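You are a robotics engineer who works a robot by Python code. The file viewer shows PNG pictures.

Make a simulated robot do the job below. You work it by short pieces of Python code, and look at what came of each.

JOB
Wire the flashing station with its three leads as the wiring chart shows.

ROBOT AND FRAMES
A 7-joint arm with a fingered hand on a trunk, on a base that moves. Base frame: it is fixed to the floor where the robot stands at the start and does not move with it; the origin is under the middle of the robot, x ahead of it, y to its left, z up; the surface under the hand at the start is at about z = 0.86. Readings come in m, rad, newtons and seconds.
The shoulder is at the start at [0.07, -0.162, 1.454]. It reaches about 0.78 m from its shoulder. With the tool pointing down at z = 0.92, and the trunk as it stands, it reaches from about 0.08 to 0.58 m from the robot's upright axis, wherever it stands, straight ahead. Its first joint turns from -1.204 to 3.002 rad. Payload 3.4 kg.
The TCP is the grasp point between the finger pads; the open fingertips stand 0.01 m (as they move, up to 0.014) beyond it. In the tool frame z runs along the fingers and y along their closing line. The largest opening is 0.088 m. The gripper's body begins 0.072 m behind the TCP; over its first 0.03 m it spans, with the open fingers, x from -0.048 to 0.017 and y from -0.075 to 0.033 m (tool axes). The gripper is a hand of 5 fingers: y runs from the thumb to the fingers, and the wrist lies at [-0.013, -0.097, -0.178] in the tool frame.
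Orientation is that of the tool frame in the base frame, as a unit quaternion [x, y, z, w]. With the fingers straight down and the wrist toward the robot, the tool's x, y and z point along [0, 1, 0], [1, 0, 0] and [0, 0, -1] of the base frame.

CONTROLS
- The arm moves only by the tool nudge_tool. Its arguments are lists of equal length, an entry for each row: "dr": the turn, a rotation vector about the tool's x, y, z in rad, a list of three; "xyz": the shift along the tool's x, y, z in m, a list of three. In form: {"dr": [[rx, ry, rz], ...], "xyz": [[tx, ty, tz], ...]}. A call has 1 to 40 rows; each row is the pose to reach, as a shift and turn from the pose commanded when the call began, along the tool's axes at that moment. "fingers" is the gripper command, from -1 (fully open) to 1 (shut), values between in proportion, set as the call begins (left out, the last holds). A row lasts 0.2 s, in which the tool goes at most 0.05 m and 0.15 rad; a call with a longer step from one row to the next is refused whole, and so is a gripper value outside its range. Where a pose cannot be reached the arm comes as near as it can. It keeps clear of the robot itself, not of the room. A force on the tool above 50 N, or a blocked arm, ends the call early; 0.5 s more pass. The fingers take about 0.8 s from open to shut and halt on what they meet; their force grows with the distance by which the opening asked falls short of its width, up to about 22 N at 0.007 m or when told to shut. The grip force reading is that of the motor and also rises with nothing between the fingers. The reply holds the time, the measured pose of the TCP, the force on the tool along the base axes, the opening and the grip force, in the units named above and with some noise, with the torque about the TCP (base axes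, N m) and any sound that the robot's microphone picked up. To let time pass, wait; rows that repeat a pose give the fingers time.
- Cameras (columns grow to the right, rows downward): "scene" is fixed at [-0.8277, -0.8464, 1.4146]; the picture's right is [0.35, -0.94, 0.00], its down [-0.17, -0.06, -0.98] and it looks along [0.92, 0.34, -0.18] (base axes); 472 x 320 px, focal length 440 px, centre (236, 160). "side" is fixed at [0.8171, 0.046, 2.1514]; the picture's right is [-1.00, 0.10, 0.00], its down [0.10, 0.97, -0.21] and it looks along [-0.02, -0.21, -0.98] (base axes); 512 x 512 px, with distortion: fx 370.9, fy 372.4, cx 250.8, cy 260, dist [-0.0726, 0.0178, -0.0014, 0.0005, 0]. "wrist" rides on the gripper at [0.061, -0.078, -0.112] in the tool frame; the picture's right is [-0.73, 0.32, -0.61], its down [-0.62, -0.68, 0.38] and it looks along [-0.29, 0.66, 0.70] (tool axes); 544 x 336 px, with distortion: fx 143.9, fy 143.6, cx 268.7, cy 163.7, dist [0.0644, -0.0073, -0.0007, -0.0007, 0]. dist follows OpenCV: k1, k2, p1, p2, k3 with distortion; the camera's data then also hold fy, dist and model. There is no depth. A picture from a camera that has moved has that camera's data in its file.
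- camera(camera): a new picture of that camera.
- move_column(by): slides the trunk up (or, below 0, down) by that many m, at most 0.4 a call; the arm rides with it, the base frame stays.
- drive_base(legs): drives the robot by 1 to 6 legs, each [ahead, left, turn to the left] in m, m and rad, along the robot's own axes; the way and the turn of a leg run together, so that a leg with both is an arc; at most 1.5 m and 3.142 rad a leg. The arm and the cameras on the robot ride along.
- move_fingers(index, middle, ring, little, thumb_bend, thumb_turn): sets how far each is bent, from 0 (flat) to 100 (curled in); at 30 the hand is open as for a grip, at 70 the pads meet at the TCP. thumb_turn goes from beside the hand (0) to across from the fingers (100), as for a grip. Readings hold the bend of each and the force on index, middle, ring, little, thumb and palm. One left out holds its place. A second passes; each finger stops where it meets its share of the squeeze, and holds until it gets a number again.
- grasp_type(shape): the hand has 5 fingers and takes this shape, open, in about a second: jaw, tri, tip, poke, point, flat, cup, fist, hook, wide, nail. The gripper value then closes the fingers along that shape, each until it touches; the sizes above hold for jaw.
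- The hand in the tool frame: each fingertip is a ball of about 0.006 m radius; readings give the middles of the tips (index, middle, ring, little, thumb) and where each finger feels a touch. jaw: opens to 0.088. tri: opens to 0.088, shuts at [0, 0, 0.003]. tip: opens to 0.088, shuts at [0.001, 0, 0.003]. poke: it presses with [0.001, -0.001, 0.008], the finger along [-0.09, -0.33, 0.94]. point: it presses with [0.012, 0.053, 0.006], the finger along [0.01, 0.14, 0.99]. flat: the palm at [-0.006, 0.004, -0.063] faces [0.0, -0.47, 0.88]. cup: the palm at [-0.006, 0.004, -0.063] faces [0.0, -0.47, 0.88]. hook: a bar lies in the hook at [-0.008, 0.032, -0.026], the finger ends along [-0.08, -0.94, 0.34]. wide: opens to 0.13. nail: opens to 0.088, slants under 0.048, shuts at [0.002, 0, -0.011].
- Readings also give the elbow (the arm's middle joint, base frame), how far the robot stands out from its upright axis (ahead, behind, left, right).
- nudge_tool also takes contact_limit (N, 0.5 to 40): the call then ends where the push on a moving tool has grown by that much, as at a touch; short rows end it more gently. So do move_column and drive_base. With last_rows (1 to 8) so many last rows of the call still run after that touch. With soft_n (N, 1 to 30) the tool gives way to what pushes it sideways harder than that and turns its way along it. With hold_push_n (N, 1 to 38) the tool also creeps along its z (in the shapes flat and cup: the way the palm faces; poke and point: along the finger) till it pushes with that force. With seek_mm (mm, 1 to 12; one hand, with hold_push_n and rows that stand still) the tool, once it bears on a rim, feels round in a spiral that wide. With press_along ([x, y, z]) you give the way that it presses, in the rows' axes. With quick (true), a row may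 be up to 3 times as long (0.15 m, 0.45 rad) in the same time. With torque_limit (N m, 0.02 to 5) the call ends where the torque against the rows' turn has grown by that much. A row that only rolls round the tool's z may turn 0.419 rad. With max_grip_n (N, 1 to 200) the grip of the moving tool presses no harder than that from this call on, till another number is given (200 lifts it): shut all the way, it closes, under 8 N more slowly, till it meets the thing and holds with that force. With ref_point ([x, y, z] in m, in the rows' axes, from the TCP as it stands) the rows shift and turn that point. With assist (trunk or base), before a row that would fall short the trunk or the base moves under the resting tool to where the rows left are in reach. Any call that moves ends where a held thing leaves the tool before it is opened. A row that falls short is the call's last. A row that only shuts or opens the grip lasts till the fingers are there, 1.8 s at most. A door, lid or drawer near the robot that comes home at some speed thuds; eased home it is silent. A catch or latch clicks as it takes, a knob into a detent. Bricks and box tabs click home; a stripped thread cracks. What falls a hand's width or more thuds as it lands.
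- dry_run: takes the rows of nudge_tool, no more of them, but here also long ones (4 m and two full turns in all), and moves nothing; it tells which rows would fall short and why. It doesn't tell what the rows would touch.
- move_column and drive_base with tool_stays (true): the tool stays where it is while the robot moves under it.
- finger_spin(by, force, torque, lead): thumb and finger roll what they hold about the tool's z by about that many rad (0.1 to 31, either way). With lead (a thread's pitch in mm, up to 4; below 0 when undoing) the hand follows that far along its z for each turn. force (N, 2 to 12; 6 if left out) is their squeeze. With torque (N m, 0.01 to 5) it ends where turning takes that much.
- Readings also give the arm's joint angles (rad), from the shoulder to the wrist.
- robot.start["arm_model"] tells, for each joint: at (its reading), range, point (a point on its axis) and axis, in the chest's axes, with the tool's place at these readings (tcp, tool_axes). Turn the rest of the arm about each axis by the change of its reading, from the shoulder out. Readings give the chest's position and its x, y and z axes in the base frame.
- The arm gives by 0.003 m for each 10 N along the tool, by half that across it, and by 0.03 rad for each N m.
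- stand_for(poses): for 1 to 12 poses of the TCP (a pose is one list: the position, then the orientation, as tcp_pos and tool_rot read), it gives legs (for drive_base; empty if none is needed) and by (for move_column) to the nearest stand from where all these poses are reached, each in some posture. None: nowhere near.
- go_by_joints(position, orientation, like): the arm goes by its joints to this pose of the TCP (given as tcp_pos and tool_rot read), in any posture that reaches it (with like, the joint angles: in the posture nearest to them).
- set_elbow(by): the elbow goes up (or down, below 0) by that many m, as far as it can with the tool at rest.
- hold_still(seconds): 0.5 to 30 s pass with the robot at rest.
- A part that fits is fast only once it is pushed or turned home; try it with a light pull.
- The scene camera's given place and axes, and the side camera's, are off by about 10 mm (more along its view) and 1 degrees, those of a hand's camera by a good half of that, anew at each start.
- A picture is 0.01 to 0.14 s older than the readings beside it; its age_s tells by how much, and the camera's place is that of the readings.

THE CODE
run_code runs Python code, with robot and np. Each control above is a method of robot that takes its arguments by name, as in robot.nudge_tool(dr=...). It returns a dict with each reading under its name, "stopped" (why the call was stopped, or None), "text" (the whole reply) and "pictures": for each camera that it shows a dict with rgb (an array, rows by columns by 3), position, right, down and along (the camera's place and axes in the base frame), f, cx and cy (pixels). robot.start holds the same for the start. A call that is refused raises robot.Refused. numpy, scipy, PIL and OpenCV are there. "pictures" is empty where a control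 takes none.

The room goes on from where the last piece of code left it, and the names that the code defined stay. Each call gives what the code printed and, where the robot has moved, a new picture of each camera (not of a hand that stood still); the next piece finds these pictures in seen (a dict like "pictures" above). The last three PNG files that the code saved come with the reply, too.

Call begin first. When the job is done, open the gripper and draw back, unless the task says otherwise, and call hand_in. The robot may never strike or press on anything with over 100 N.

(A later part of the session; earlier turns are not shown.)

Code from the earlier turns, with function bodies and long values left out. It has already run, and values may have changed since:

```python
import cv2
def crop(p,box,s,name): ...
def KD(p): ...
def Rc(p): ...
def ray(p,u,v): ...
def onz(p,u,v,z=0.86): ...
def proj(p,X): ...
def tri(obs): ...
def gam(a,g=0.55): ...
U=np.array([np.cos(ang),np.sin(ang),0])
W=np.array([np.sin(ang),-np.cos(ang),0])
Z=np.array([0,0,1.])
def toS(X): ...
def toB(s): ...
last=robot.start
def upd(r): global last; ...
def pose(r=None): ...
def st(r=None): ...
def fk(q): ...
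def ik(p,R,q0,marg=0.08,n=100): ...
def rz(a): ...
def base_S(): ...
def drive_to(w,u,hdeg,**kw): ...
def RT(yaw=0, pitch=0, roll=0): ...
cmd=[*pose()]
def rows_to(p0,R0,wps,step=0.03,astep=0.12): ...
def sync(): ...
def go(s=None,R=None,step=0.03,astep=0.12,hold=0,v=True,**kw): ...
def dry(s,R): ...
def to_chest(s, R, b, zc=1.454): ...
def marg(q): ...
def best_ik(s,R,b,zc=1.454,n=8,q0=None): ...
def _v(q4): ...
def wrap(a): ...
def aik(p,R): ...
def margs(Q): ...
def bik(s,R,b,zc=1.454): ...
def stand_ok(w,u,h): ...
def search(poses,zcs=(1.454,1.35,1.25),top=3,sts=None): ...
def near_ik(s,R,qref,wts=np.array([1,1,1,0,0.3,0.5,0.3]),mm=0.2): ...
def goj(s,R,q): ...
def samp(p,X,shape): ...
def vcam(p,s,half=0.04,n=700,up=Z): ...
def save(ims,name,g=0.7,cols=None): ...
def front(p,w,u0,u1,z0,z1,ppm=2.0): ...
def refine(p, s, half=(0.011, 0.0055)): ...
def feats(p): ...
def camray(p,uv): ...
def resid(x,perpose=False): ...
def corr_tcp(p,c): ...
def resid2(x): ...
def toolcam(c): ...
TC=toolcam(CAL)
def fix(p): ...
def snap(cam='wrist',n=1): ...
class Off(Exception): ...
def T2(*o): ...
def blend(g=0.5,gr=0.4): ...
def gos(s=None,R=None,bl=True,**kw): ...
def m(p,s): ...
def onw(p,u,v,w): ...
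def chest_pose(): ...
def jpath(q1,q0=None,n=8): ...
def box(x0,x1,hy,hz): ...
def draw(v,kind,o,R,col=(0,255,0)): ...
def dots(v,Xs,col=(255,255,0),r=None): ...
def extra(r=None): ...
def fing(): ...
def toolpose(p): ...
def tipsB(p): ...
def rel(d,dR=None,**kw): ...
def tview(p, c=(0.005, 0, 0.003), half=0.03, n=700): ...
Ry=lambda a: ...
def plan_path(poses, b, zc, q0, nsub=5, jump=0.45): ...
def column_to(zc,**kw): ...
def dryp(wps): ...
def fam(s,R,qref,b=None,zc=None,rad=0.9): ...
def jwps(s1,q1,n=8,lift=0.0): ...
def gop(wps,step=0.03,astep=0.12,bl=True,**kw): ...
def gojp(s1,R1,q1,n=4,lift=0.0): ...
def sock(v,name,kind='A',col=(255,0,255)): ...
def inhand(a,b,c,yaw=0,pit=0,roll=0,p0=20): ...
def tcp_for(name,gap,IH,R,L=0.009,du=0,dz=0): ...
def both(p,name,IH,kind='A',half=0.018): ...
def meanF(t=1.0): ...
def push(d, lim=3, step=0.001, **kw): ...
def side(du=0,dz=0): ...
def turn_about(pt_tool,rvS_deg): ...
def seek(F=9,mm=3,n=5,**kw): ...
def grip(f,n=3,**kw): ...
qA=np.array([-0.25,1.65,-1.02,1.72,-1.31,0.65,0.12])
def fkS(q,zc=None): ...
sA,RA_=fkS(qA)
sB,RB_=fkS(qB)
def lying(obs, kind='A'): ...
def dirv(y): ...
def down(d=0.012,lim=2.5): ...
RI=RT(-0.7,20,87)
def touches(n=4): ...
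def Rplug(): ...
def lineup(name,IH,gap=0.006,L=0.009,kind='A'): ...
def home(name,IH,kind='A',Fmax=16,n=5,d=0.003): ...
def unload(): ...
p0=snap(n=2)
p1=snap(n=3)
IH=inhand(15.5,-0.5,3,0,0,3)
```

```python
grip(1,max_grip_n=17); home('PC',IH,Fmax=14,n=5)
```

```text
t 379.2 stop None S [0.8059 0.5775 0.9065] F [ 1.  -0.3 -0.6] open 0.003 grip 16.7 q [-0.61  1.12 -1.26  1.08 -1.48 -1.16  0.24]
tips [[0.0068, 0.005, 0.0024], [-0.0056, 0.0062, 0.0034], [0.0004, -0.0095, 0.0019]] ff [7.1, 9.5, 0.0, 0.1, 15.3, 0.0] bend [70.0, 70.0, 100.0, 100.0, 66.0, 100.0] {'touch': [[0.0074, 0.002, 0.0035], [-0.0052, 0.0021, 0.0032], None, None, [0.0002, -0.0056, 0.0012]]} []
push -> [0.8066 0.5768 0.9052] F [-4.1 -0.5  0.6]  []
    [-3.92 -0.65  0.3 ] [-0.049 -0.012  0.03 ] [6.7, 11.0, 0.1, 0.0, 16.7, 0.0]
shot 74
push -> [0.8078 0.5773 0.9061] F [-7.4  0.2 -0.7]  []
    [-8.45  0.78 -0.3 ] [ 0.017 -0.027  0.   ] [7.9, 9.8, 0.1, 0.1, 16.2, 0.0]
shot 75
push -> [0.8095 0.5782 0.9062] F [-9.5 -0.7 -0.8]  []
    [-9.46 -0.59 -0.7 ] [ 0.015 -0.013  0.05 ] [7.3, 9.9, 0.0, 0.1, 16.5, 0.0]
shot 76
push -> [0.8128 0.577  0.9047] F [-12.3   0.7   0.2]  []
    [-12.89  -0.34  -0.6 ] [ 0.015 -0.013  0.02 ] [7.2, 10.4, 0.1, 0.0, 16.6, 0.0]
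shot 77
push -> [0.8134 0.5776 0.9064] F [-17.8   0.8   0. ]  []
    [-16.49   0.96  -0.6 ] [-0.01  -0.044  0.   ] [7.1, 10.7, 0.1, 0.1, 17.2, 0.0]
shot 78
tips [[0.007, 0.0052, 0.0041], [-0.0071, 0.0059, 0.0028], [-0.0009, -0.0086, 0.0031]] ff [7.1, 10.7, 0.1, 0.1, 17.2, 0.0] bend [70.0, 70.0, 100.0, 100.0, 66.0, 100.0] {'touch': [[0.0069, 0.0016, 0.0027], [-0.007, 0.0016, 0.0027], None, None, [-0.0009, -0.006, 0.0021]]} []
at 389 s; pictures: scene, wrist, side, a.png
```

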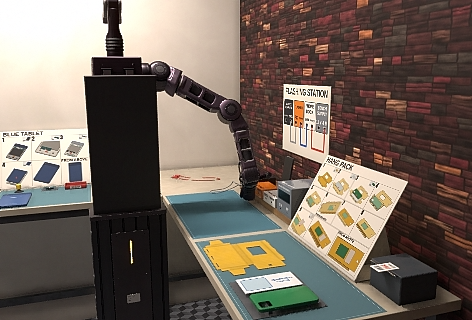

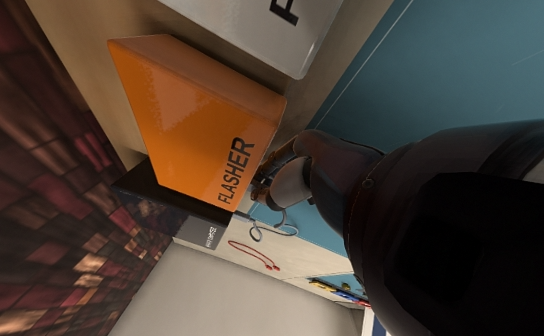

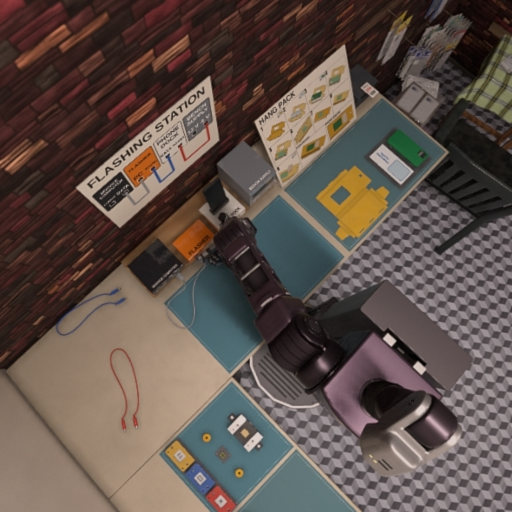

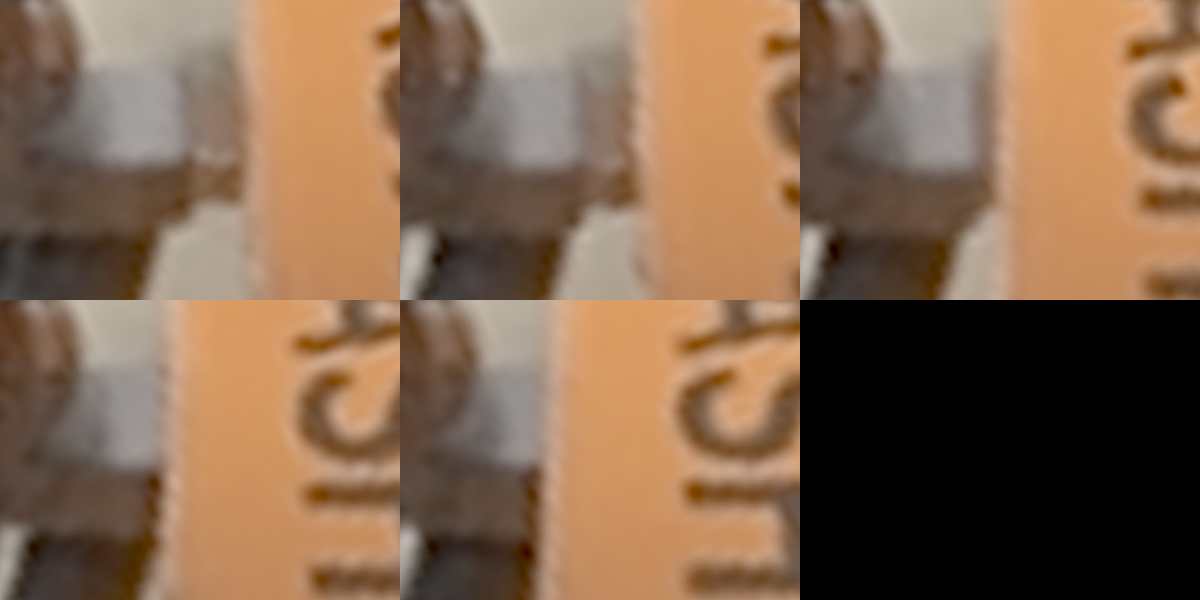

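```python
unload(); grip(0.72); sync()
rel([-0.004,-0.012,0],step=0.004,contact_limit=4); rel([-0.012,-0.02,0.003],step=0.01,contact_limit=4); fing()
gos([0.77,0.55,0.945],RI)
gos(sB+[0,-0.03,0.01],RB_); gos(sB,RB_); goj(sA,RA_,qA)
gos([0.745,0.61,0.96],RT(-40,5),fingers=0.4)
def cam_at(c,R): return np.array(c)-toS(R@TC['position'])
R=RT(-40,5); gos(cam_at([0.826,0.62,1.065],R),R,hold=1); p1=snap(n=3); print(toS(p1['position']))
save([vcam(p1,[0.82,0.665,0.906],0.025,600,up=U),vcam(p1,[0.82,0.579,0.906],0.025,600,up=U)],'a.png',0.55)
```

```text
push -> [0.813  0.5774 0.9062] F [-7.9  1.3 -0.9]  []
push -> [0.8104 0.5778 0.9069] F [-2.7  0.2 -0.1]  []
push -> [0.8099 0.5773 0.9075] F [1.6 2.3 1.1]  []
unloaded [3.03 2.55 0.5 ]
t 396.6 stop None S [0.8109 0.5766 0.9071] F [0.7 0.1 0.4] open 0.0124 grip 0.0 q [-0.61  1.12 -1.26  1.07 -1.48 -1.16  0.26]
tips [[0.0072, 0.012, 0.0029], [-0.0069, 0.0123, 0.0028], [0.0002, -0.0126, 0.0025]] ff [0.0, 0.0, 0.0, 0.0, 0.0, 0.1] bend [65.0, 65.0, 96.0, 97.0, 65.0, 100.0] {} []
t 397.8 stop None S [0.806  0.5638 0.907 ] F [-0.2  0.1  0.2] open 0.0124 grip 0.0 q [-0.63  1.1  -1.26  1.05 -1.49 -1.18  0.26]
t 399.7 stop None S [0.7937 0.5455 0.91  ] F [-0.1 -0.7 -0.4] open 0.0124 grip 0.0 q [-0.67  1.08 -1.27  1.07 -1.48 -1.23  0.24]
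tips [[0.0072, 0.012, 0.0029], [-0.0069, 0.0123, 0.0028], [0.0002, -0.0126, 0.0025]] ff [0.0, 0.0, 0.0, 0.0, 0.1, 0.1] bend [65.0, 65.0, 95.0, 96.0, 65.0, 100.0] {} []
t 400.5 stop None S [0.7685 0.5537 0.9457] F [ 0.8  0.  -0.6] open 0.0124 grip 0.1 q [-0.75  1.2  -1.23  1.4  -1.34 -1.31 -0.04]
t 401.9 stop None S [0.7425 0.6216 0.9632] F [ 0.7  0.3 -0.5] open 0.0124 grip 0.1 q [-0.68  1.58 -1.22  1.79 -1.36 -0.87  0.02]
t 403.4 stop None S [0.7425 0.6492 0.9552] F [-0.5 -0.3  0.5] open 0.0124 grip 0.0 q [-0.63  1.58 -1.17  1.78 -1.32 -0.78 -0.02]
t 405.5 stop None S [0.7278 0.6412 0.949 ] F [ 0.2 -0.4 -0.4] open 0.0124 grip 0.1 q [-0.35  1.64 -0.92  1.72 -1.32  0.64  0.13]
t 406.9 stop None S [0.7445 0.6103 0.9599] F [ 0.6  0.8 -0.6] open 0.0251 grip 0.0 q [-0.32  1.57 -0.87  1.51 -1.13  1.02  0.34]
t 407.8 stop None S [0.738  0.5844 0.9372] F [-0.4  0.5  0.7] open 0.0251 grip 0.0 q [-0.35  1.52 -0.9   1.49 -1.15  0.94  0.32]
shot 79
[0.8257 0.6194 1.0657]
at 408 s; pictures: scene, wrist, side, a.png
```

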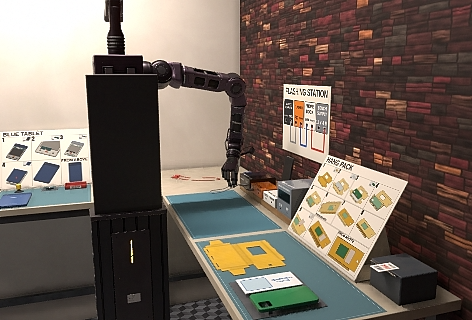

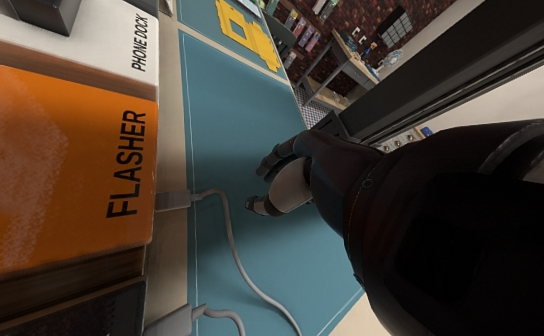

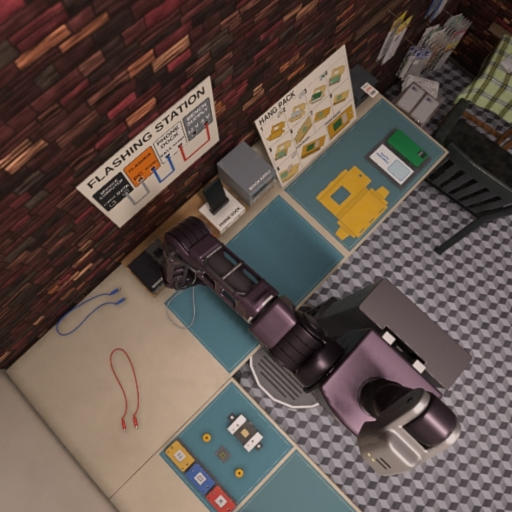

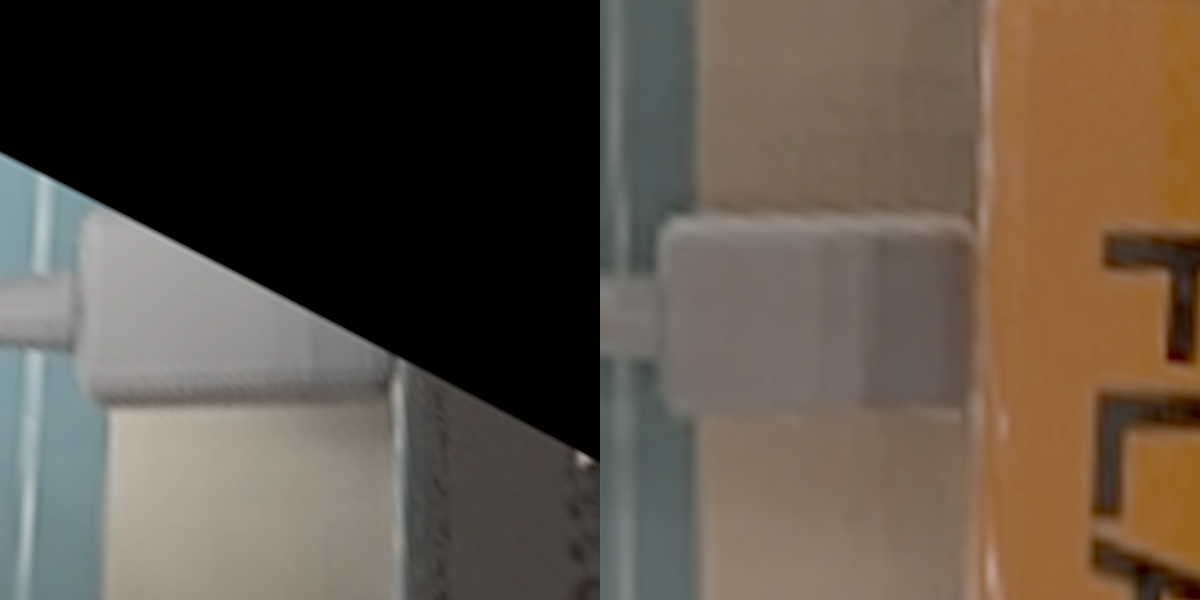

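```python
qr=np.array([0.86,1.39,-1.53,1.18,0.87,-0.68,1.54])
sd=snap('side'); crop(gam(sd['rgb']),(40,220,260,400),5,'a.png')
for zc in (1.35,1.28,1.2):
    print('zc',zc)
    for nm,s,y in (('A',[0.951,0.863,0.869],77.3),('C',[0.912,0.87,0.869],79.5)):
        q,m_=fam(s,RT(y),qr,zc=zc,rad=1.2); print('  ',nm,None if q is None else q.round(2),round(m_,2))
for zc in (1.35,1.25):
  for s in ([0.62,0.78],[0.66,0.85],[0.62,0.65],[0.66,0.55],[0.66,0.45]):
    o=[]
    for d in (-60,-30,0,30,60):
        o.append((d,round(float(bik(s+[0.869],RT(d+180),base_S(),zc)[0]),2),round(float(bik(s+[0.872],RT(d,25),base_S(),zc)[0]),2)))
    print(zc,s,o)
```

```text
zc 1.35
   A None -9
   C [ 0.76  0.97 -1.62  0.48  1.18 -0.74  1.73] 0.44
zc 1.28
   A [ 0.89  1.15 -1.6   0.61  1.19 -0.85  1.64] 0.56
   C [ 1.02  1.25 -1.8   0.95  1.07 -0.91  1.91] 0.51
zc 1.2
   A [ 1.37  1.36 -2.    0.96  1.17 -1.    1.72] 0.41
   C [ 1.59  1.4  -2.23  1.2   1.08 -1.06  1.88] 0.34
1.35 [0.62, 0.78] [(-60, 0.31, 0.22), (-30, 0.5, 0.29), (0, 0.6, 0.15), (30, 0.76, 0.08), (60, 0.92, 0.17)]
1.35 [0.66, 0.85] [(-60, 0.31, -0.09), (-30, 0.63, 0.14), (0, 0.82, 0.28), (30, 1.02, 0.15), (60, 0.79, 0.19)]
1.35 [0.62, 0.65] [(-60, 0.28, 0.43), (-30, 0.34, 0.31), (0, 0.56, 0.18), (30, 0.69, 0.03), (60, 0.78, 0.25)]
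1.35 [0.66, 0.55] [(-60, 0.19, 0.57), (-30, 0.25, 0.42), (0, 0.39, 0.23), (30, 0.49, 0.12), (60, 0.64, 0.18)]
1.35 [0.66, 0.45] [(-60, 0.17, 0.77), (-30, 0.23, 0.63), (0, 0.29, 0.35), (30, 0.36, 0.14), (60, 0.48, 0.1)]
1.25 [0.62, 0.78] [(-60, 0.12, 0.16), (-30, 0.15, 0.24), (0, 0.27, 0.12), (30, 0.44, 0.02), (60, 0.61, 0.01)]
1.25 [0.66, 0.85] [(-60, 0.21, -0.0), (-30, 0.38, 0.2), (0, 0.51, 0.22), (30, 0.7, 0.13), (60, 0.73, 0.11)]
1.25 [0.62, 0.65] [(-60, -0.0, 0.27), (-30, 0.09, 0.24), (0, 0.23, 0.1), (30, 0.37, 0.0), (60, 0.47, -0.0)]
1.25 [0.66, 0.55] [(-60, 0.11, 0.53), (-30, 0.18, 0.32), (0, 0.26, 0.15), (30, 0.45, 0.05), (60, 0.61, 0.08)]
1.25 [0.66, 0.45] [(-60, 0.01, 0.49), (-30, 0.11, 0.28), (0, 0.05, 0.14), (30, 0.05, 0.13), (60, 0.3, 0.06)]
at 408 s; pictures: a.png
```

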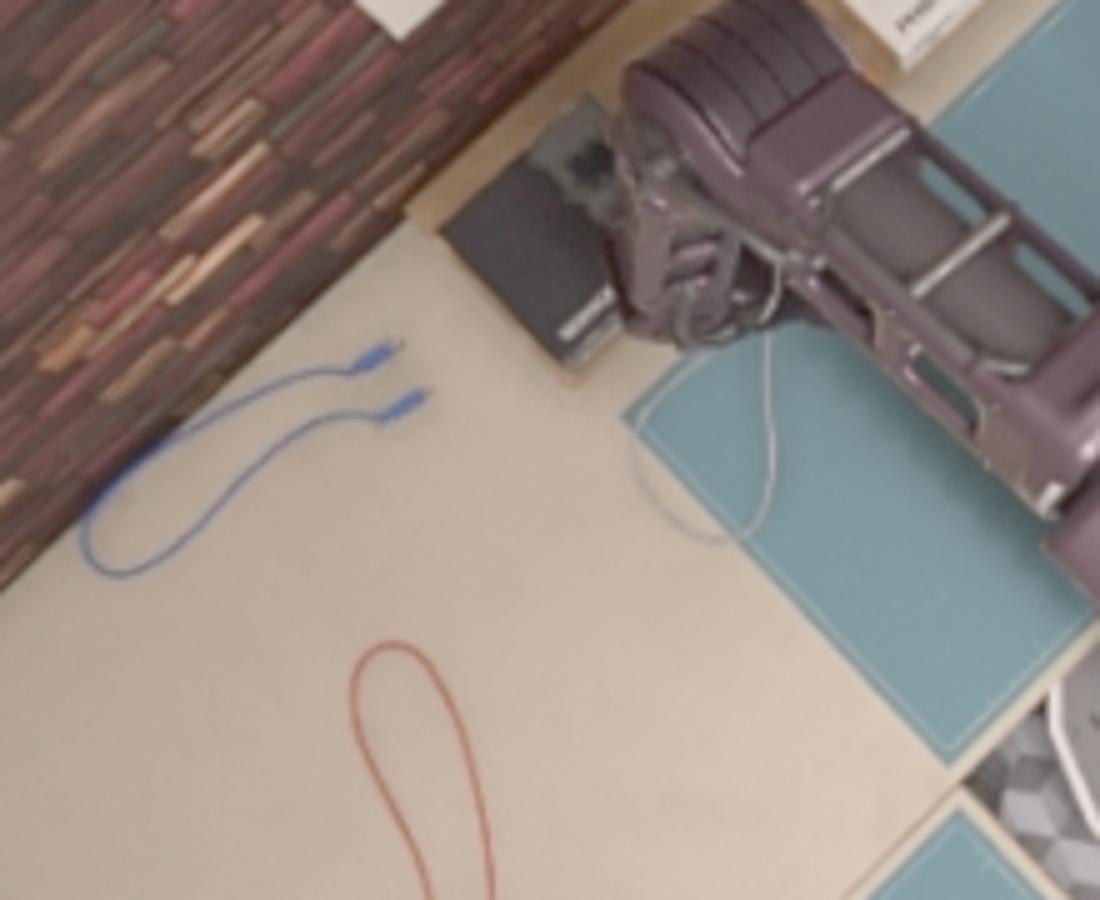

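```python
def plan(p=None,w=(0.42,1.03),u=(1.25,0.1),ppm=1.1,z=0.862,off=np.array([0.011,-0.012,0])):
    p=p or snap('side',n=3)
    us=np.arange(u[0],u[1],-0.001/ppm); ws=np.arange(w[1],w[0],-0.001/ppm)
    o=off if 'tp' not in p else np.zeros(3)
    X=(ws[:,None,None]-o[0])*W+(us[None,:,None]-o[1])*U+z*Z
    im=gam(samp(p,X.reshape(-1,3),(len(ws),len(us))),0.7).copy()
    for a in np.arange(0,1.4,0.1):
        x=int((u[0]-a)*1000*ppm);y=int((w[1]-a)*1000*ppm)
        cv2.line(im,(x,0),(x,12),(255,255,0),1);cv2.putText(im,'%.1f'%a,(x+2,24),0,0.45,(255,255,0),1);cv2.line(im,(0,y),(12,y),(255,255,0),1);cv2.putText(im,'%.1f'%a,(14,y+4),0,0.45,(255,255,0),1)
    return im
gos([0.72,0.62,1.08],RT(0))
q,m_=fam([0.75,0.88,1.06],RT(90),qr,rad=1.0); print(q,m_); jpath(q)
save([plan()],'a.png',1)
```

```text
t 409.4 stop None S [0.7199 0.6199 1.08  ] F [0.3 0.2 0.5] open 0.0251 grip 0.1 q [-0.31  2.03 -0.92  2.11 -1.42  0.9   0.21]
[ 1.7045  1.3926 -2.3455  1.8383  0.8237 -1.3312  2.3153] 0.08247627057231766
  tcp [0.717 0.62  1.08 ] cam [0.776 0.697 1.192] wr [0.703 0.718 1.258] el [0.716 0.647 1.51 ]
  tcp [0.68  0.681 1.051] cam [0.761 0.664 1.173] wr [0.713 0.708 1.249] el [0.727 0.609 1.491]
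  tcp [0.671 0.754 1.038] cam [0.718 0.662 1.144] wr [0.713 0.71  1.232] el [0.735 0.586 1.462]
  tcp [0.684 0.817 1.034] cam [0.668 0.7   1.123] wr [0.705 0.725 1.214] el [0.739 0.58  1.43 ]
  tcp [0.705 0.862 1.03 ] cam [0.634 0.767 1.12 ] wr [0.693 0.752 1.201] el [0.74  0.59  1.402]
  tcp [0.724 0.886 1.027] cam [0.628 0.841 1.13 ] wr [0.678 0.789 1.199] el [0.739 0.612 1.384]
  tcp [0.74  0.893 1.034] cam [0.645 0.903 1.146] wr [0.664 0.829 1.211] el [0.735 0.642 1.381]
  tcp [0.752 0.881 1.06 ] cam [0.676 0.941 1.172] wr [0.655 0.868 1.238] el [0.73  0.671 1.394]
at 409 s; pictures: scene, wrist, side, a.png
```

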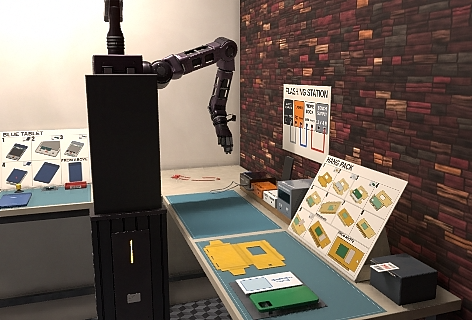

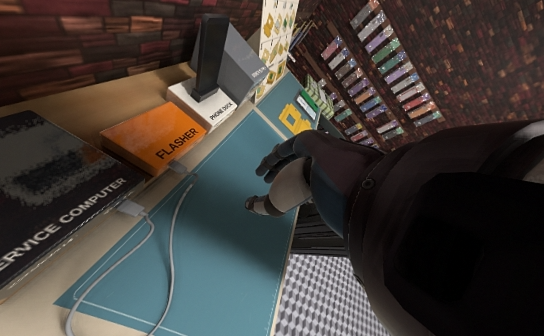

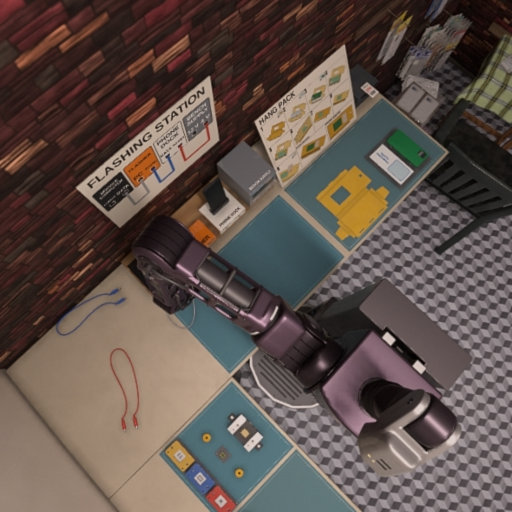

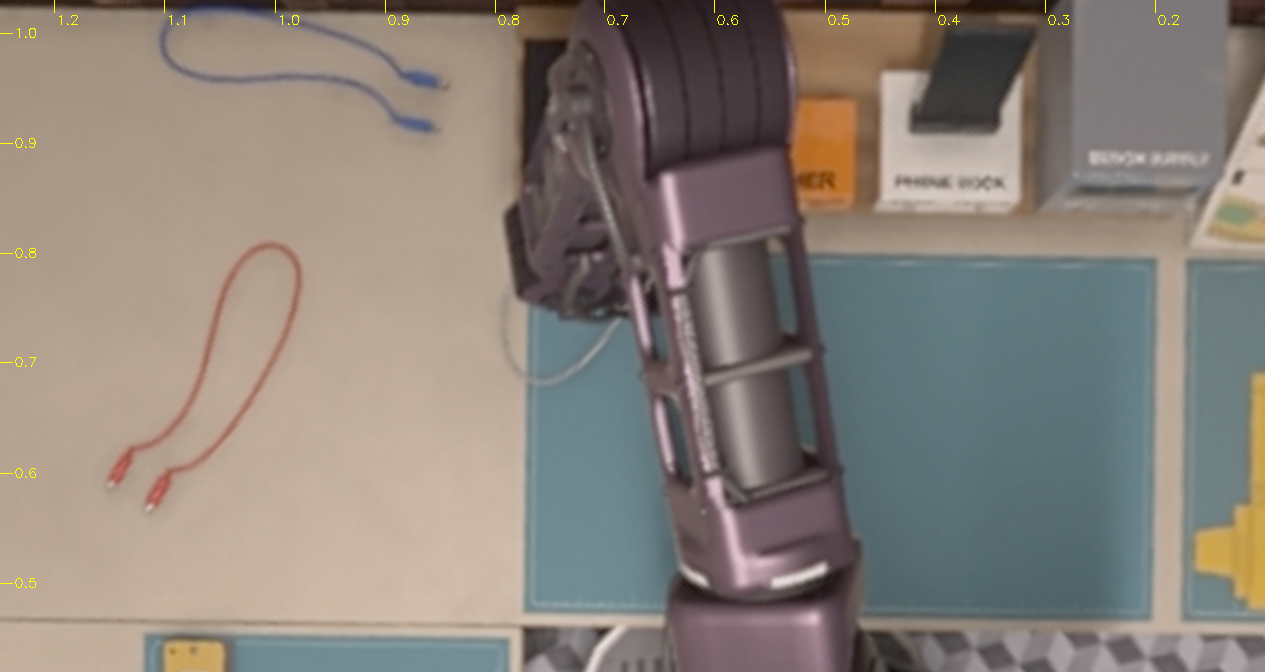

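```python
q,m_=fam([0.80,0.88,1.05],RT(115),qr,rad=1.0); print(q,m_)
goj([0.80,0.88,1.05],RT(115),q)
gos([0.86,0.87,1.0],RT(100)); column_to(1.28,tool_stays=True)
gos([0.90,0.90,0.94],RT(95),hold=1); p1=snap(n=3)
gos([0.912,0.872,0.915],RT(79.5),hold=1); p2=snap(n=3)
b=[0.93,0.865,0.866]
V=[vcam(p,b,0.045,650) for p in (p1,p2)]
BA=(toB([0.9479,0.8512,0.868]),RT(-102.7)); BC=(toB([0.9095,0.857,0.866]),RT(-100.5))
save(V+[draw(draw(vcam(p,b,0.045,650),'A',*BA),'C',*BC) for p in (p1,p2)],'a.png',0.6,cols=2)
```

```text
[-0.1805  1.5497 -0.4449  1.7374  0.633  -0.9676  1.8202] 0.4461293792292156
t 412.2 stop None S [0.8009 0.8797 1.0494] F [-0.3 -0.9  0.8] open 0.0252 grip 0.1 q [-0.08  1.55 -0.56  1.76  0.62 -0.98  1.84]
t 413.4 stop None S [0.8586 0.8684 0.9996] F [-0.3  1.2  0.2] open 0.025 grip 0.0 q [-0.05  1.3  -0.42  1.42  0.6  -1.07  1.72]
t 416.0 stop None S [0.859  0.8687 0.9999] F [ 0.3 -1.  -0.5] open 0.025 grip 0.1 q [-0.13  1.76 -0.48  1.67  0.95 -1.    1.86]
chest z 1.2828
t 417.2 stop None S [0.899  0.9    0.9384] F [ 0.4 -0.  -1. ] open 0.0251 grip 0.1 q [ 0.16  1.25 -0.3   1.25  0.64 -1.21  1.47]
shot 80
t 418.3 stop None S [0.9124 0.8725 0.9174] F [ 0.2 -0.3  0.6] open 0.0251 grip 0.0 q [ 0.2   1.18 -0.3   1.13  0.59 -1.32  1.62]
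shot 81
at 418 s; pictures: scene, wrist, side, a.png
```

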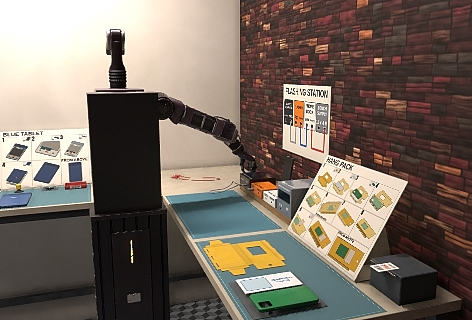

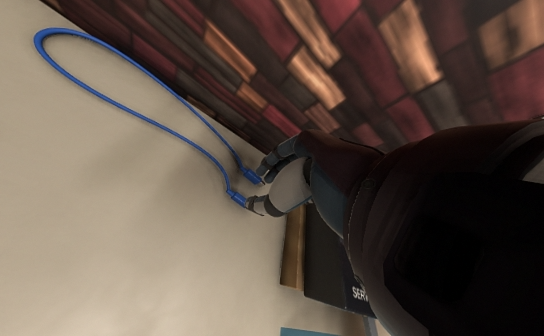

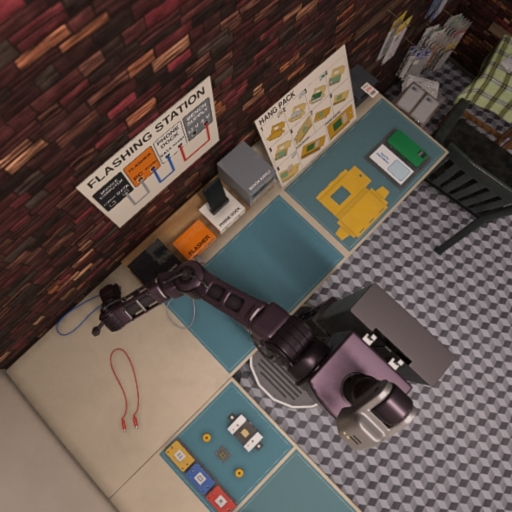

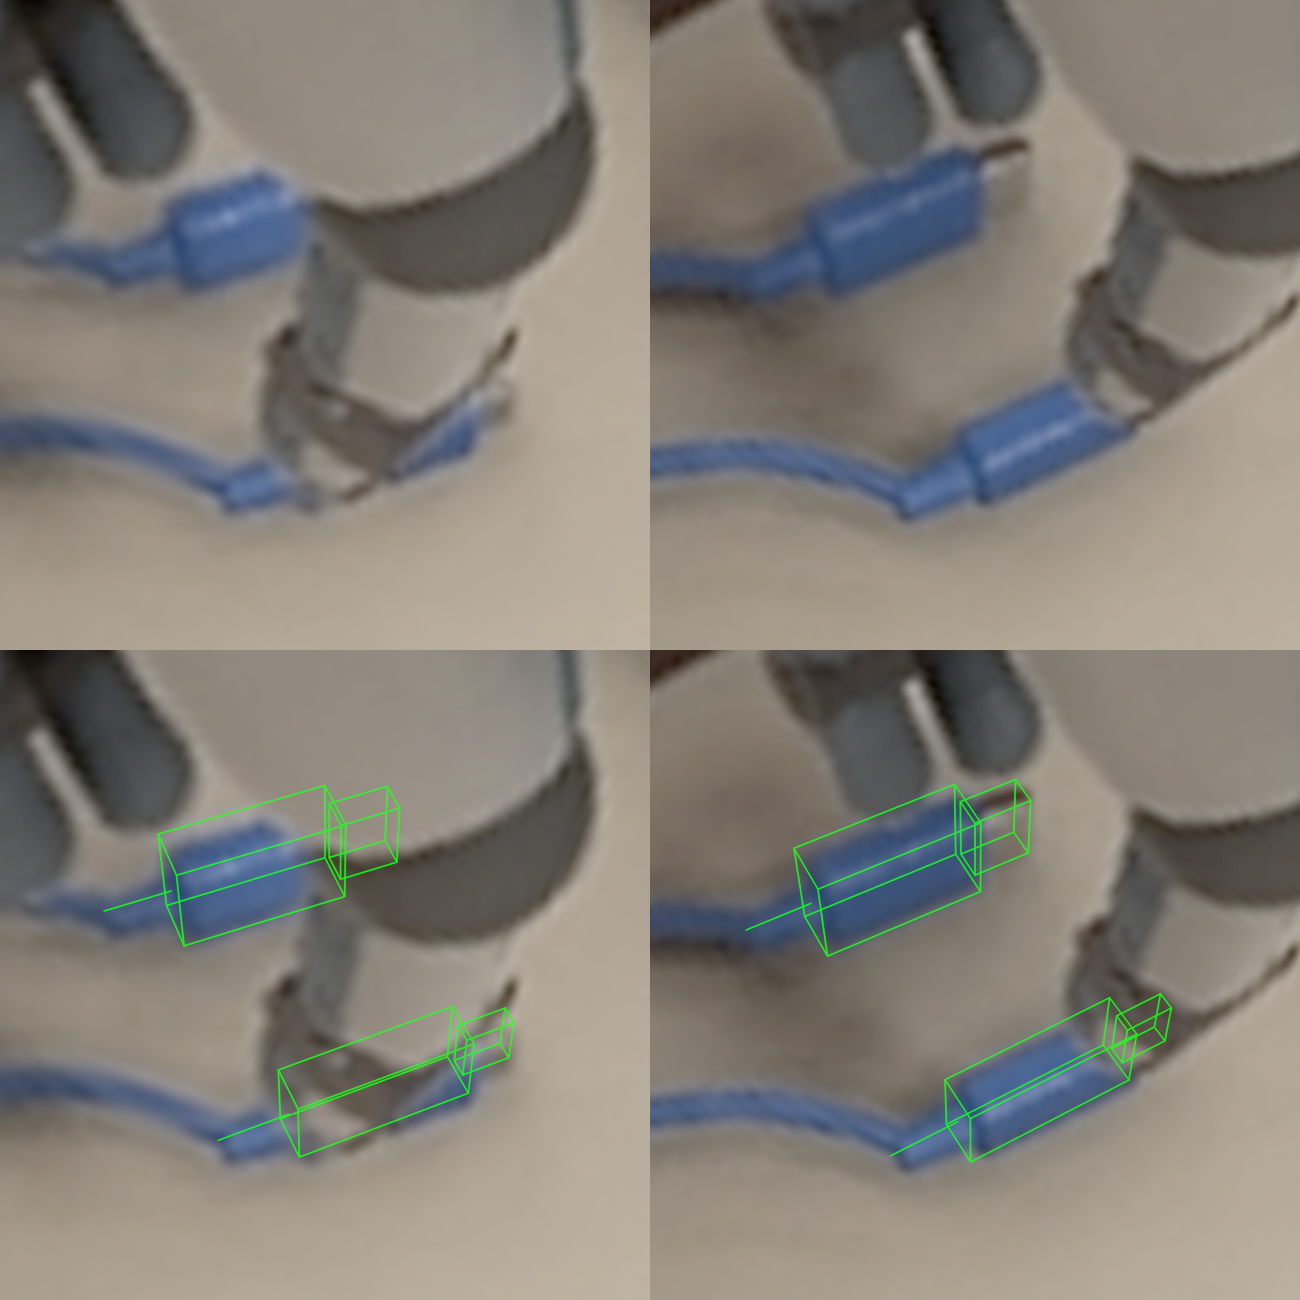

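```python
upd(robot.set_elbow(by=0.08)); st(); print(toS(last['elbow']))
dryp([([0.911,0.868,0.869],RT(79.5)),([0.90,0.868,0.90],RT(79.5)),([0.72,0.88,0.90],RT(130)),([0.60,0.76,0.90],RT(140)),([0.60,0.72,0.869],RT(140))])
gos([0.911,0.868,0.89],RT(79.5),contact_limit=4); gos([0.911,0.868,0.878],RT(79.5),contact_limit=4,hold=1)
p1=snap(n=2); print(toS(toolpose(p1)[0]))
BC=(toB([0.9088,0.8555,0.866]),RT(-100.5))
save([dots(draw(vcam(p1,[0.911,0.868,0.866],0.035,700),'C',*BC),tipsB(p1),r=0.006)],'a.png',0.6)
```

```text
t 420.5 stop None S [0.9122 0.8727 0.917 ] F [-0.9  0.8  0.2] open 0.0251 grip 0.0 q [ 1.23  1.36 -1.87  1.14  1.03 -1.05  1.9 ]
[0.7286 0.6765 1.2387]
every row is in reach
t 422.0 stop None S [0.9112 0.8675 0.8918] F [ 1.1 -1.2 -0.8] open 0.0251 grip 0.0 q [ 1.16  1.33 -1.88  1.1   1.04 -0.98  1.94]
t 423.0 stop None S [0.9101 0.8683 0.8785] F [ 0.7 -0.4  0.8] open 0.0251 grip 0.1 q [ 1.12  1.3  -1.89  1.07  1.04 -0.95  1.98]
shot 82
[0.9093 0.8675 0.879 ]
at 423 s; pictures: scene, wrist, side, a.png
```

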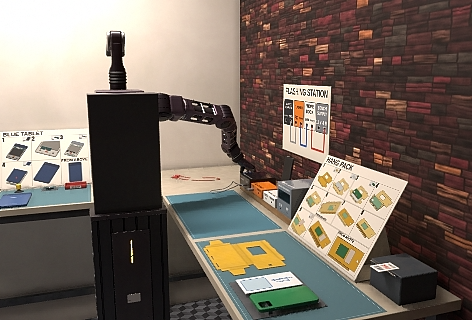

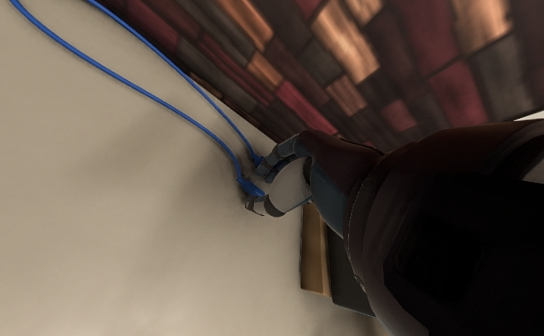

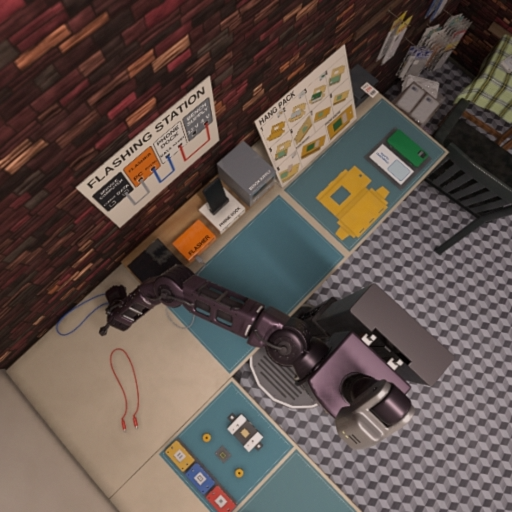

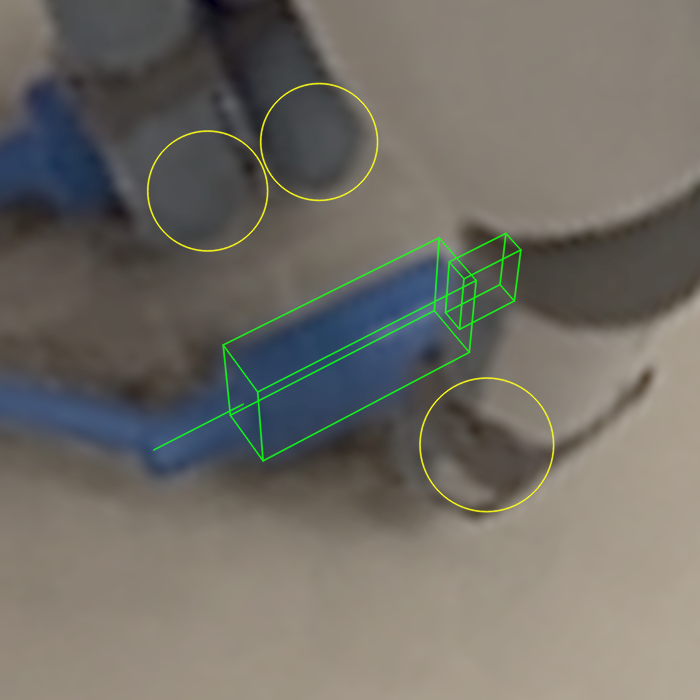

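```python
down(0.014); zt=toS(cmd[0])[2]
grip(1,max_grip_n=7); p0=snap(n=2)
rel([0,0,0.025],step=0.008); fing(); p1=snap(n=2)
IHr=(np.array([-0.0125,0,0.003]),rz(np.pi))
save([draw(tview(p,(0.0,0,0.003),0.03,600),'C',*IHr) for p in (p0,p1)],'a.png',0.55)
```

```text
t 425.0 stop stopped in row 7: the force on the tool changed by as much as was asked; the commanded pose now lies on the row's line, as far along as the tool got S [0.91   0.8693 0.8708] F [-0.2 -1.   0.4] open 0.0259 grip 0.0 q [ 1.09  1.28 -1.89  1.04  1.05 -0.92  1.98]
t 427.1 stop None S [0.9099 0.8693 0.8712] F [-0.5 -0.3  1.2] open 0.0003 grip 6.9 q [ 1.09  1.28 -1.89  1.04  1.05 -0.92  1.98]
tips [[0.0077, 0.0067, 0.0044], [-0.0081, 0.0069, 0.004], [0.001, -0.0094, 0.0036]] ff [3.6, 4.0, 0.0, 0.0, 8.7, 0.0] bend [68.0, 69.0, 100.0, 100.0, 70.0, 100.0] {'touch': [[0.0078, 0.0028, 0.0035], [-0.0082, 0.0034, 0.0039], None, None, [0.0003, -0.0059, 0.0042]]} []
shot 83
t 428.3 stop None S [0.9106 0.8689 0.8948] F [-0.2  0.1 -1.1] open 0.0003 grip 6.9 q [ 1.15  1.34 -1.86  1.13  1.01 -1.    1.96]
tips [[0.0077, 0.0067, 0.0044], [-0.0081, 0.0069, 0.004], [0.001, -0.0094, 0.0036]] ff [3.7, 3.9, 0.0, 0.1, 7.6, 0.0] bend [68.0, 69.0, 100.0, 100.0, 70.0, 100.0] {'touch': [[0.0078, 0.0035, 0.0021], [-0.0082, 0.0027, 0.0039], None, None, [0.0, -0.0051, 0.0033]]} []
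shot 84
at 428 s; pictures: scene, wrist, side, a.png
```

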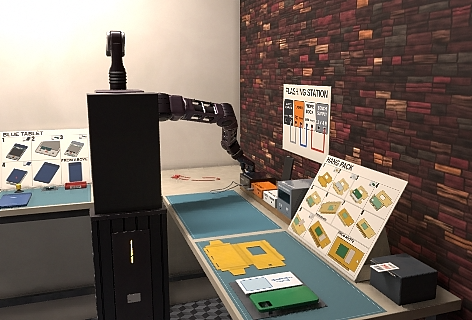

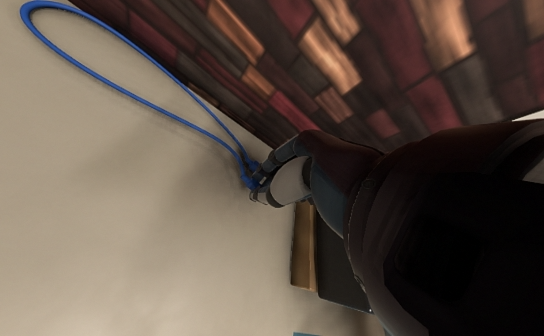

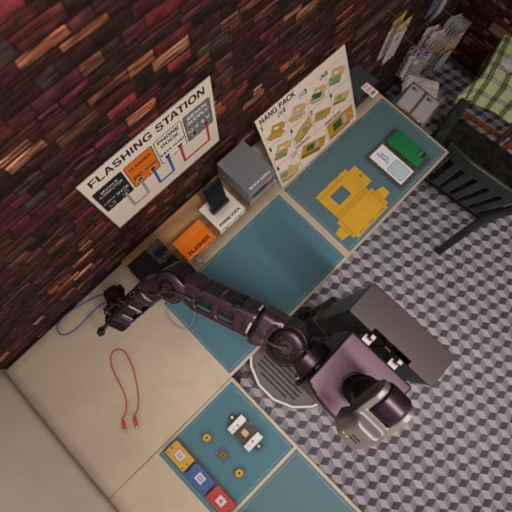

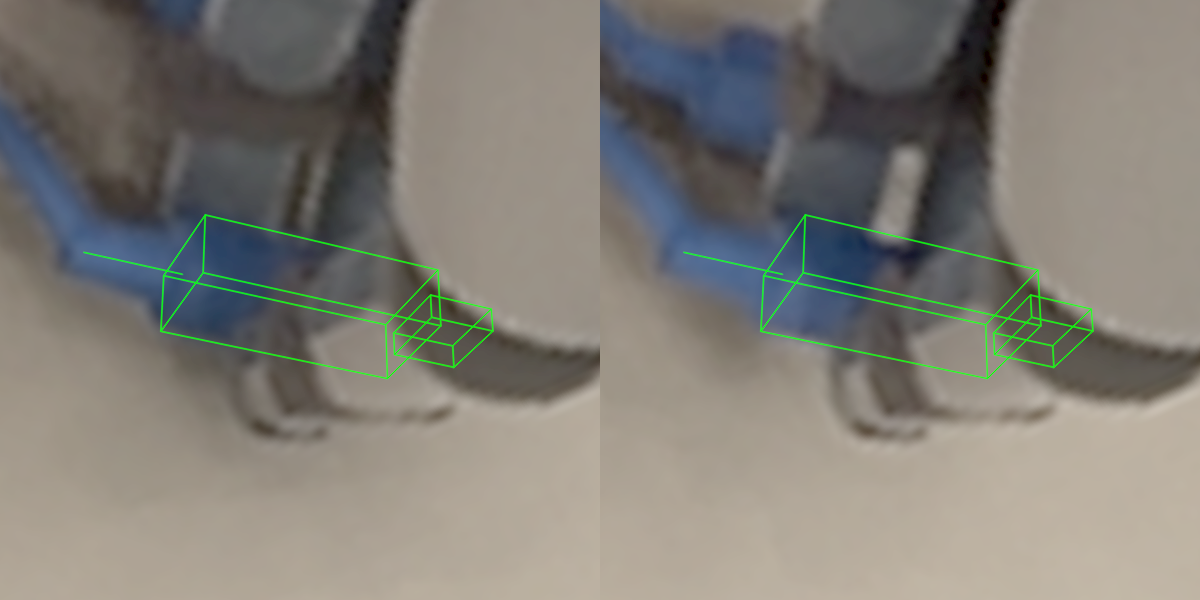

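```python
gos([0.76,0.885,0.90],RT(125),step=0.02)
column_to(1.36,tool_stays=True)
gos([0.63,0.84,0.90],RT(150),step=0.02); gos([0.61,0.72,0.895],RT(145),step=0.02); fing()
gos([0.61,0.72,0.879],RT(145)); down(0.012,2); fing()
save([plan()],'a.png',1)
```

```text
t 430.3 stop None S [0.7596 0.886  0.9015] F [ 0.6  0.1 -0.6] open 0.001 grip 7.0 q [ 1.11  1.52 -1.84  1.83  0.49 -0.92  1.9 ]
t 432.2 stop None S [0.7606 0.8862 0.9004] F [-0.5  0.9  0.2] open 0.001 grip 7.2 q [ 1.    1.32 -1.98  1.59  0.32 -0.78  2.18]
chest z 1.3591
t 434.1 stop None S [0.6308 0.839  0.9023] F [-0.1 -0.4 -0.1] open 0.0024 grip 6.7 q [ 0.86  1.34 -1.98  2.   -0.09 -0.98  2.17]
t 435.9 stop None S [0.6077 0.7181 0.8945] F [-0.1 -0.1 -0.5] open 0.0024 grip 6.9 q [ 0.63  1.35 -2.12  2.18 -0.41 -1.26  2.5 ]
tips [[0.007, 0.0069, 0.0035], [-0.0081, 0.0069, 0.004], [0.001, -0.0094, 0.0036]] ff [3.9, 4.3, 0.1, 0.0, 8.1, 0.0] bend [69.0, 69.0, 100.0, 100.0, 68.0, 100.0] {'touch': [[0.0063, 0.0041, 0.0031], [-0.0083, 0.0036, 0.0027], None, None, [-0.0005, -0.0049, 0.0035]]} []
t 436.6 stop None S [0.6117 0.7209 0.8783] F [-0.7  0.2 -0.1] open 0.0024 grip 7.0 q [ 0.61  1.31 -2.11  2.12 -0.41 -1.25  2.53]
t 438.7 stop stopped in row 8: the force on the tool changed by as much as was asked; the commanded pose now lies on the row's line, as far along as the tool got S [0.6107 0.7223 0.8703] F [ 0.4 -1.1  1.5] open 0.0016 grip 6.9 q [ 0.6   1.29 -2.11  2.09 -0.41 -1.24  2.54]
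tips [[0.0083, 0.0059, 0.0033], [-0.0067, 0.0073, 0.0036], [-0.001, -0.0088, 0.0029]] ff [4.2, 4.4, 0.0, 0.0, 8.7, 0.1] bend [69.0, 69.0, 100.0, 100.0, 69.0, 100.0] {'touch': [[0.0074, 0.0026, 0.0029], [-0.0072, 0.0032, 0.0031], None, None, [-0.001, -0.0048, 0.0029]]} []
at 439 s; pictures: scene, wrist, side, a.png
```

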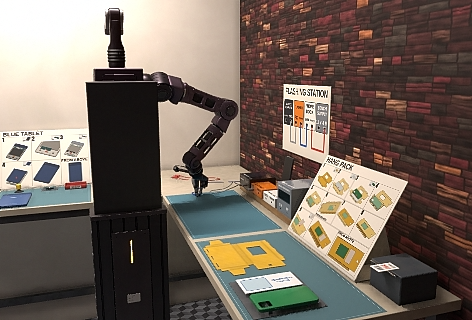

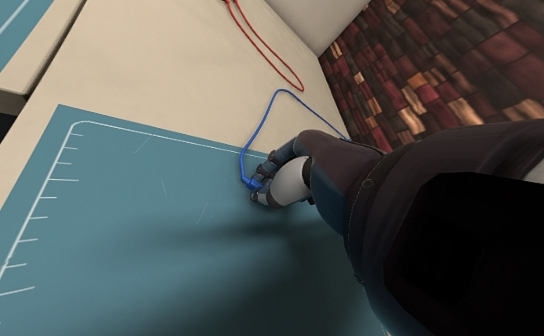

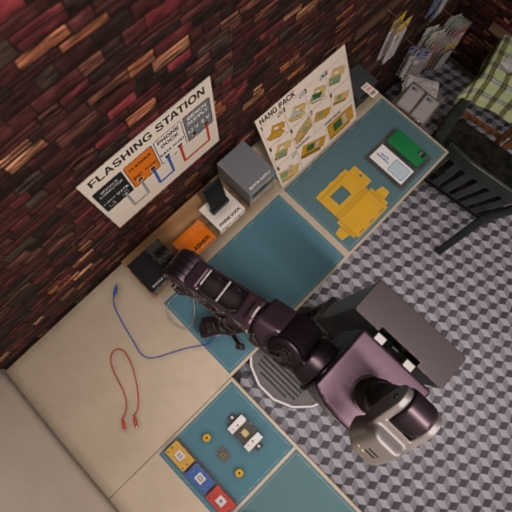

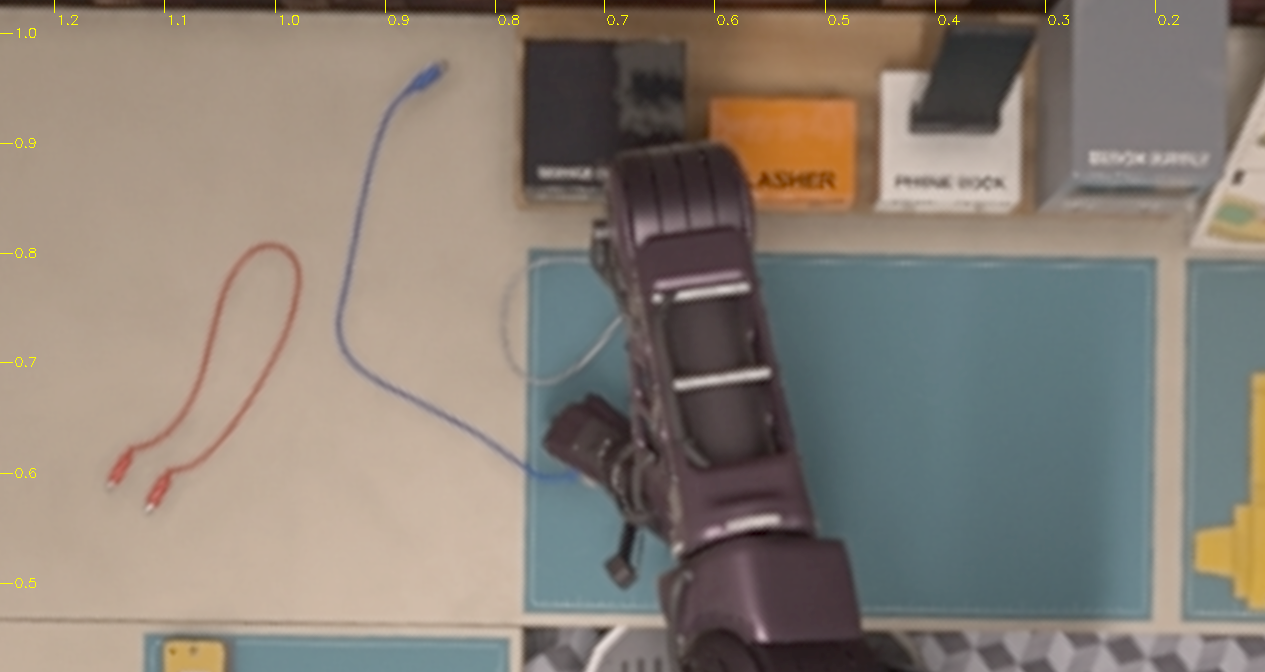

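```python
rel([0,0,0.0005]); grip(0.8); grip(0.5)
rel([0,0,0.03],step=0.01); gos([0.645,0.70,0.93],RT(150),hold=1); p1=snap(n=2)
gos([0.76,0.86,0.97],RT(130),fingers=0.4); column_to(1.28,tool_stays=True)
gos([0.90,0.84,0.96],RT(115),hold=1); p2=snap(n=3)
gos([0.945,0.82,0.98],RT(125),hold=1); p3=snap(n=3)
b=[0.955,0.865,0.866]
V=[vcam(p1,[0.61,0.72,0.866],0.04,600),vcam(p2,b,0.04,600),vcam(p3,b,0.04,600)]
save(V,'a.png',0.6,cols=2)
```

```text
t 439.2 stop None S [0.6102 0.72   0.8719] F [0.9 0.  0.2] open 0.0017 grip 7.1 q [ 0.6   1.29 -2.11  2.09 -0.41 -1.25  2.54]
t 440.6 stop None S [0.6103 0.72   0.8716] F [-0.2 -0.4  0.3] open 0.0076 grip 0.0 q [ 0.6   1.29 -2.11  2.09 -0.41 -1.25  2.54]
tips [[0.0074, 0.0106, 0.0027], [-0.007, 0.0102, 0.0042], [-0.0001, -0.0125, 0.0036]] ff [0.1, 0.1, 0.0, 0.1, 0.2, 0.1] bend [66.0, 66.0, 97.0, 98.0, 67.0, 100.0] {} []
t 441.8 stop None S [0.6103 0.72   0.8716] F [-0.7  0.3 -0.8] open 0.0198 grip 0.0 q [ 0.6   1.29 -2.11  2.09 -0.41 -1.25  2.54]
tips [[0.008, 0.0165, 0.0037], [-0.0071, 0.0169, 0.0042], [0.0002, -0.018, 0.0031]] ff [0.1, 0.1, 0.1, 0.1, 0.1, 0.0] bend [59.0, 59.0, 95.0, 97.0, 62.0, 100.0] {} []
t 443.0 stop None S [0.6126 0.72   0.9005] F [ 0.4 -0.1 -0.9] open 0.0198 grip 0.1 q [ 0.62  1.38 -2.09  2.2  -0.4  -1.26  2.48]
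t 443.9 stop None S [0.6434 0.6999 0.9269] F [-0.3  0.6  0.3] open 0.0198 grip 0.1 q [ 0.61  1.57 -2.11  2.23 -0.55 -1.08  2.46]
shot 85
t 445.9 stop None S [0.7597 0.8621 0.9742] F [ 0.  -0.1 -0.5] open 0.0234 grip 0.1 q [ 0.87  1.58 -1.67  1.87  0.38 -0.83  1.92]
t 447.6 stop None S [0.7597 0.8616 0.9743] F [-0.7 -0.3  0.5] open 0.0234 grip 0.1 q [ 0.97  1.74 -1.56  2.03  0.6  -0.92  1.68]
chest z 1.282
t 449.2 stop None S [0.9014 0.8384 0.9577] F [ 0.   0.5 -1.4] open 0.0234 grip 0.1 q [ 0.91  1.7  -1.55  1.51  0.87 -0.7   1.5 ]
shot 86
t 450.1 stop None S [0.9453 0.8192 0.9807] F [-0.2 -0.7  0.5] open 0.0234 grip 0.0 q [ 0.9   1.76 -1.55  1.35  1.22 -0.48  0.98]
shot 87
at 450 s; pictures: scene, wrist, side, a.png
```

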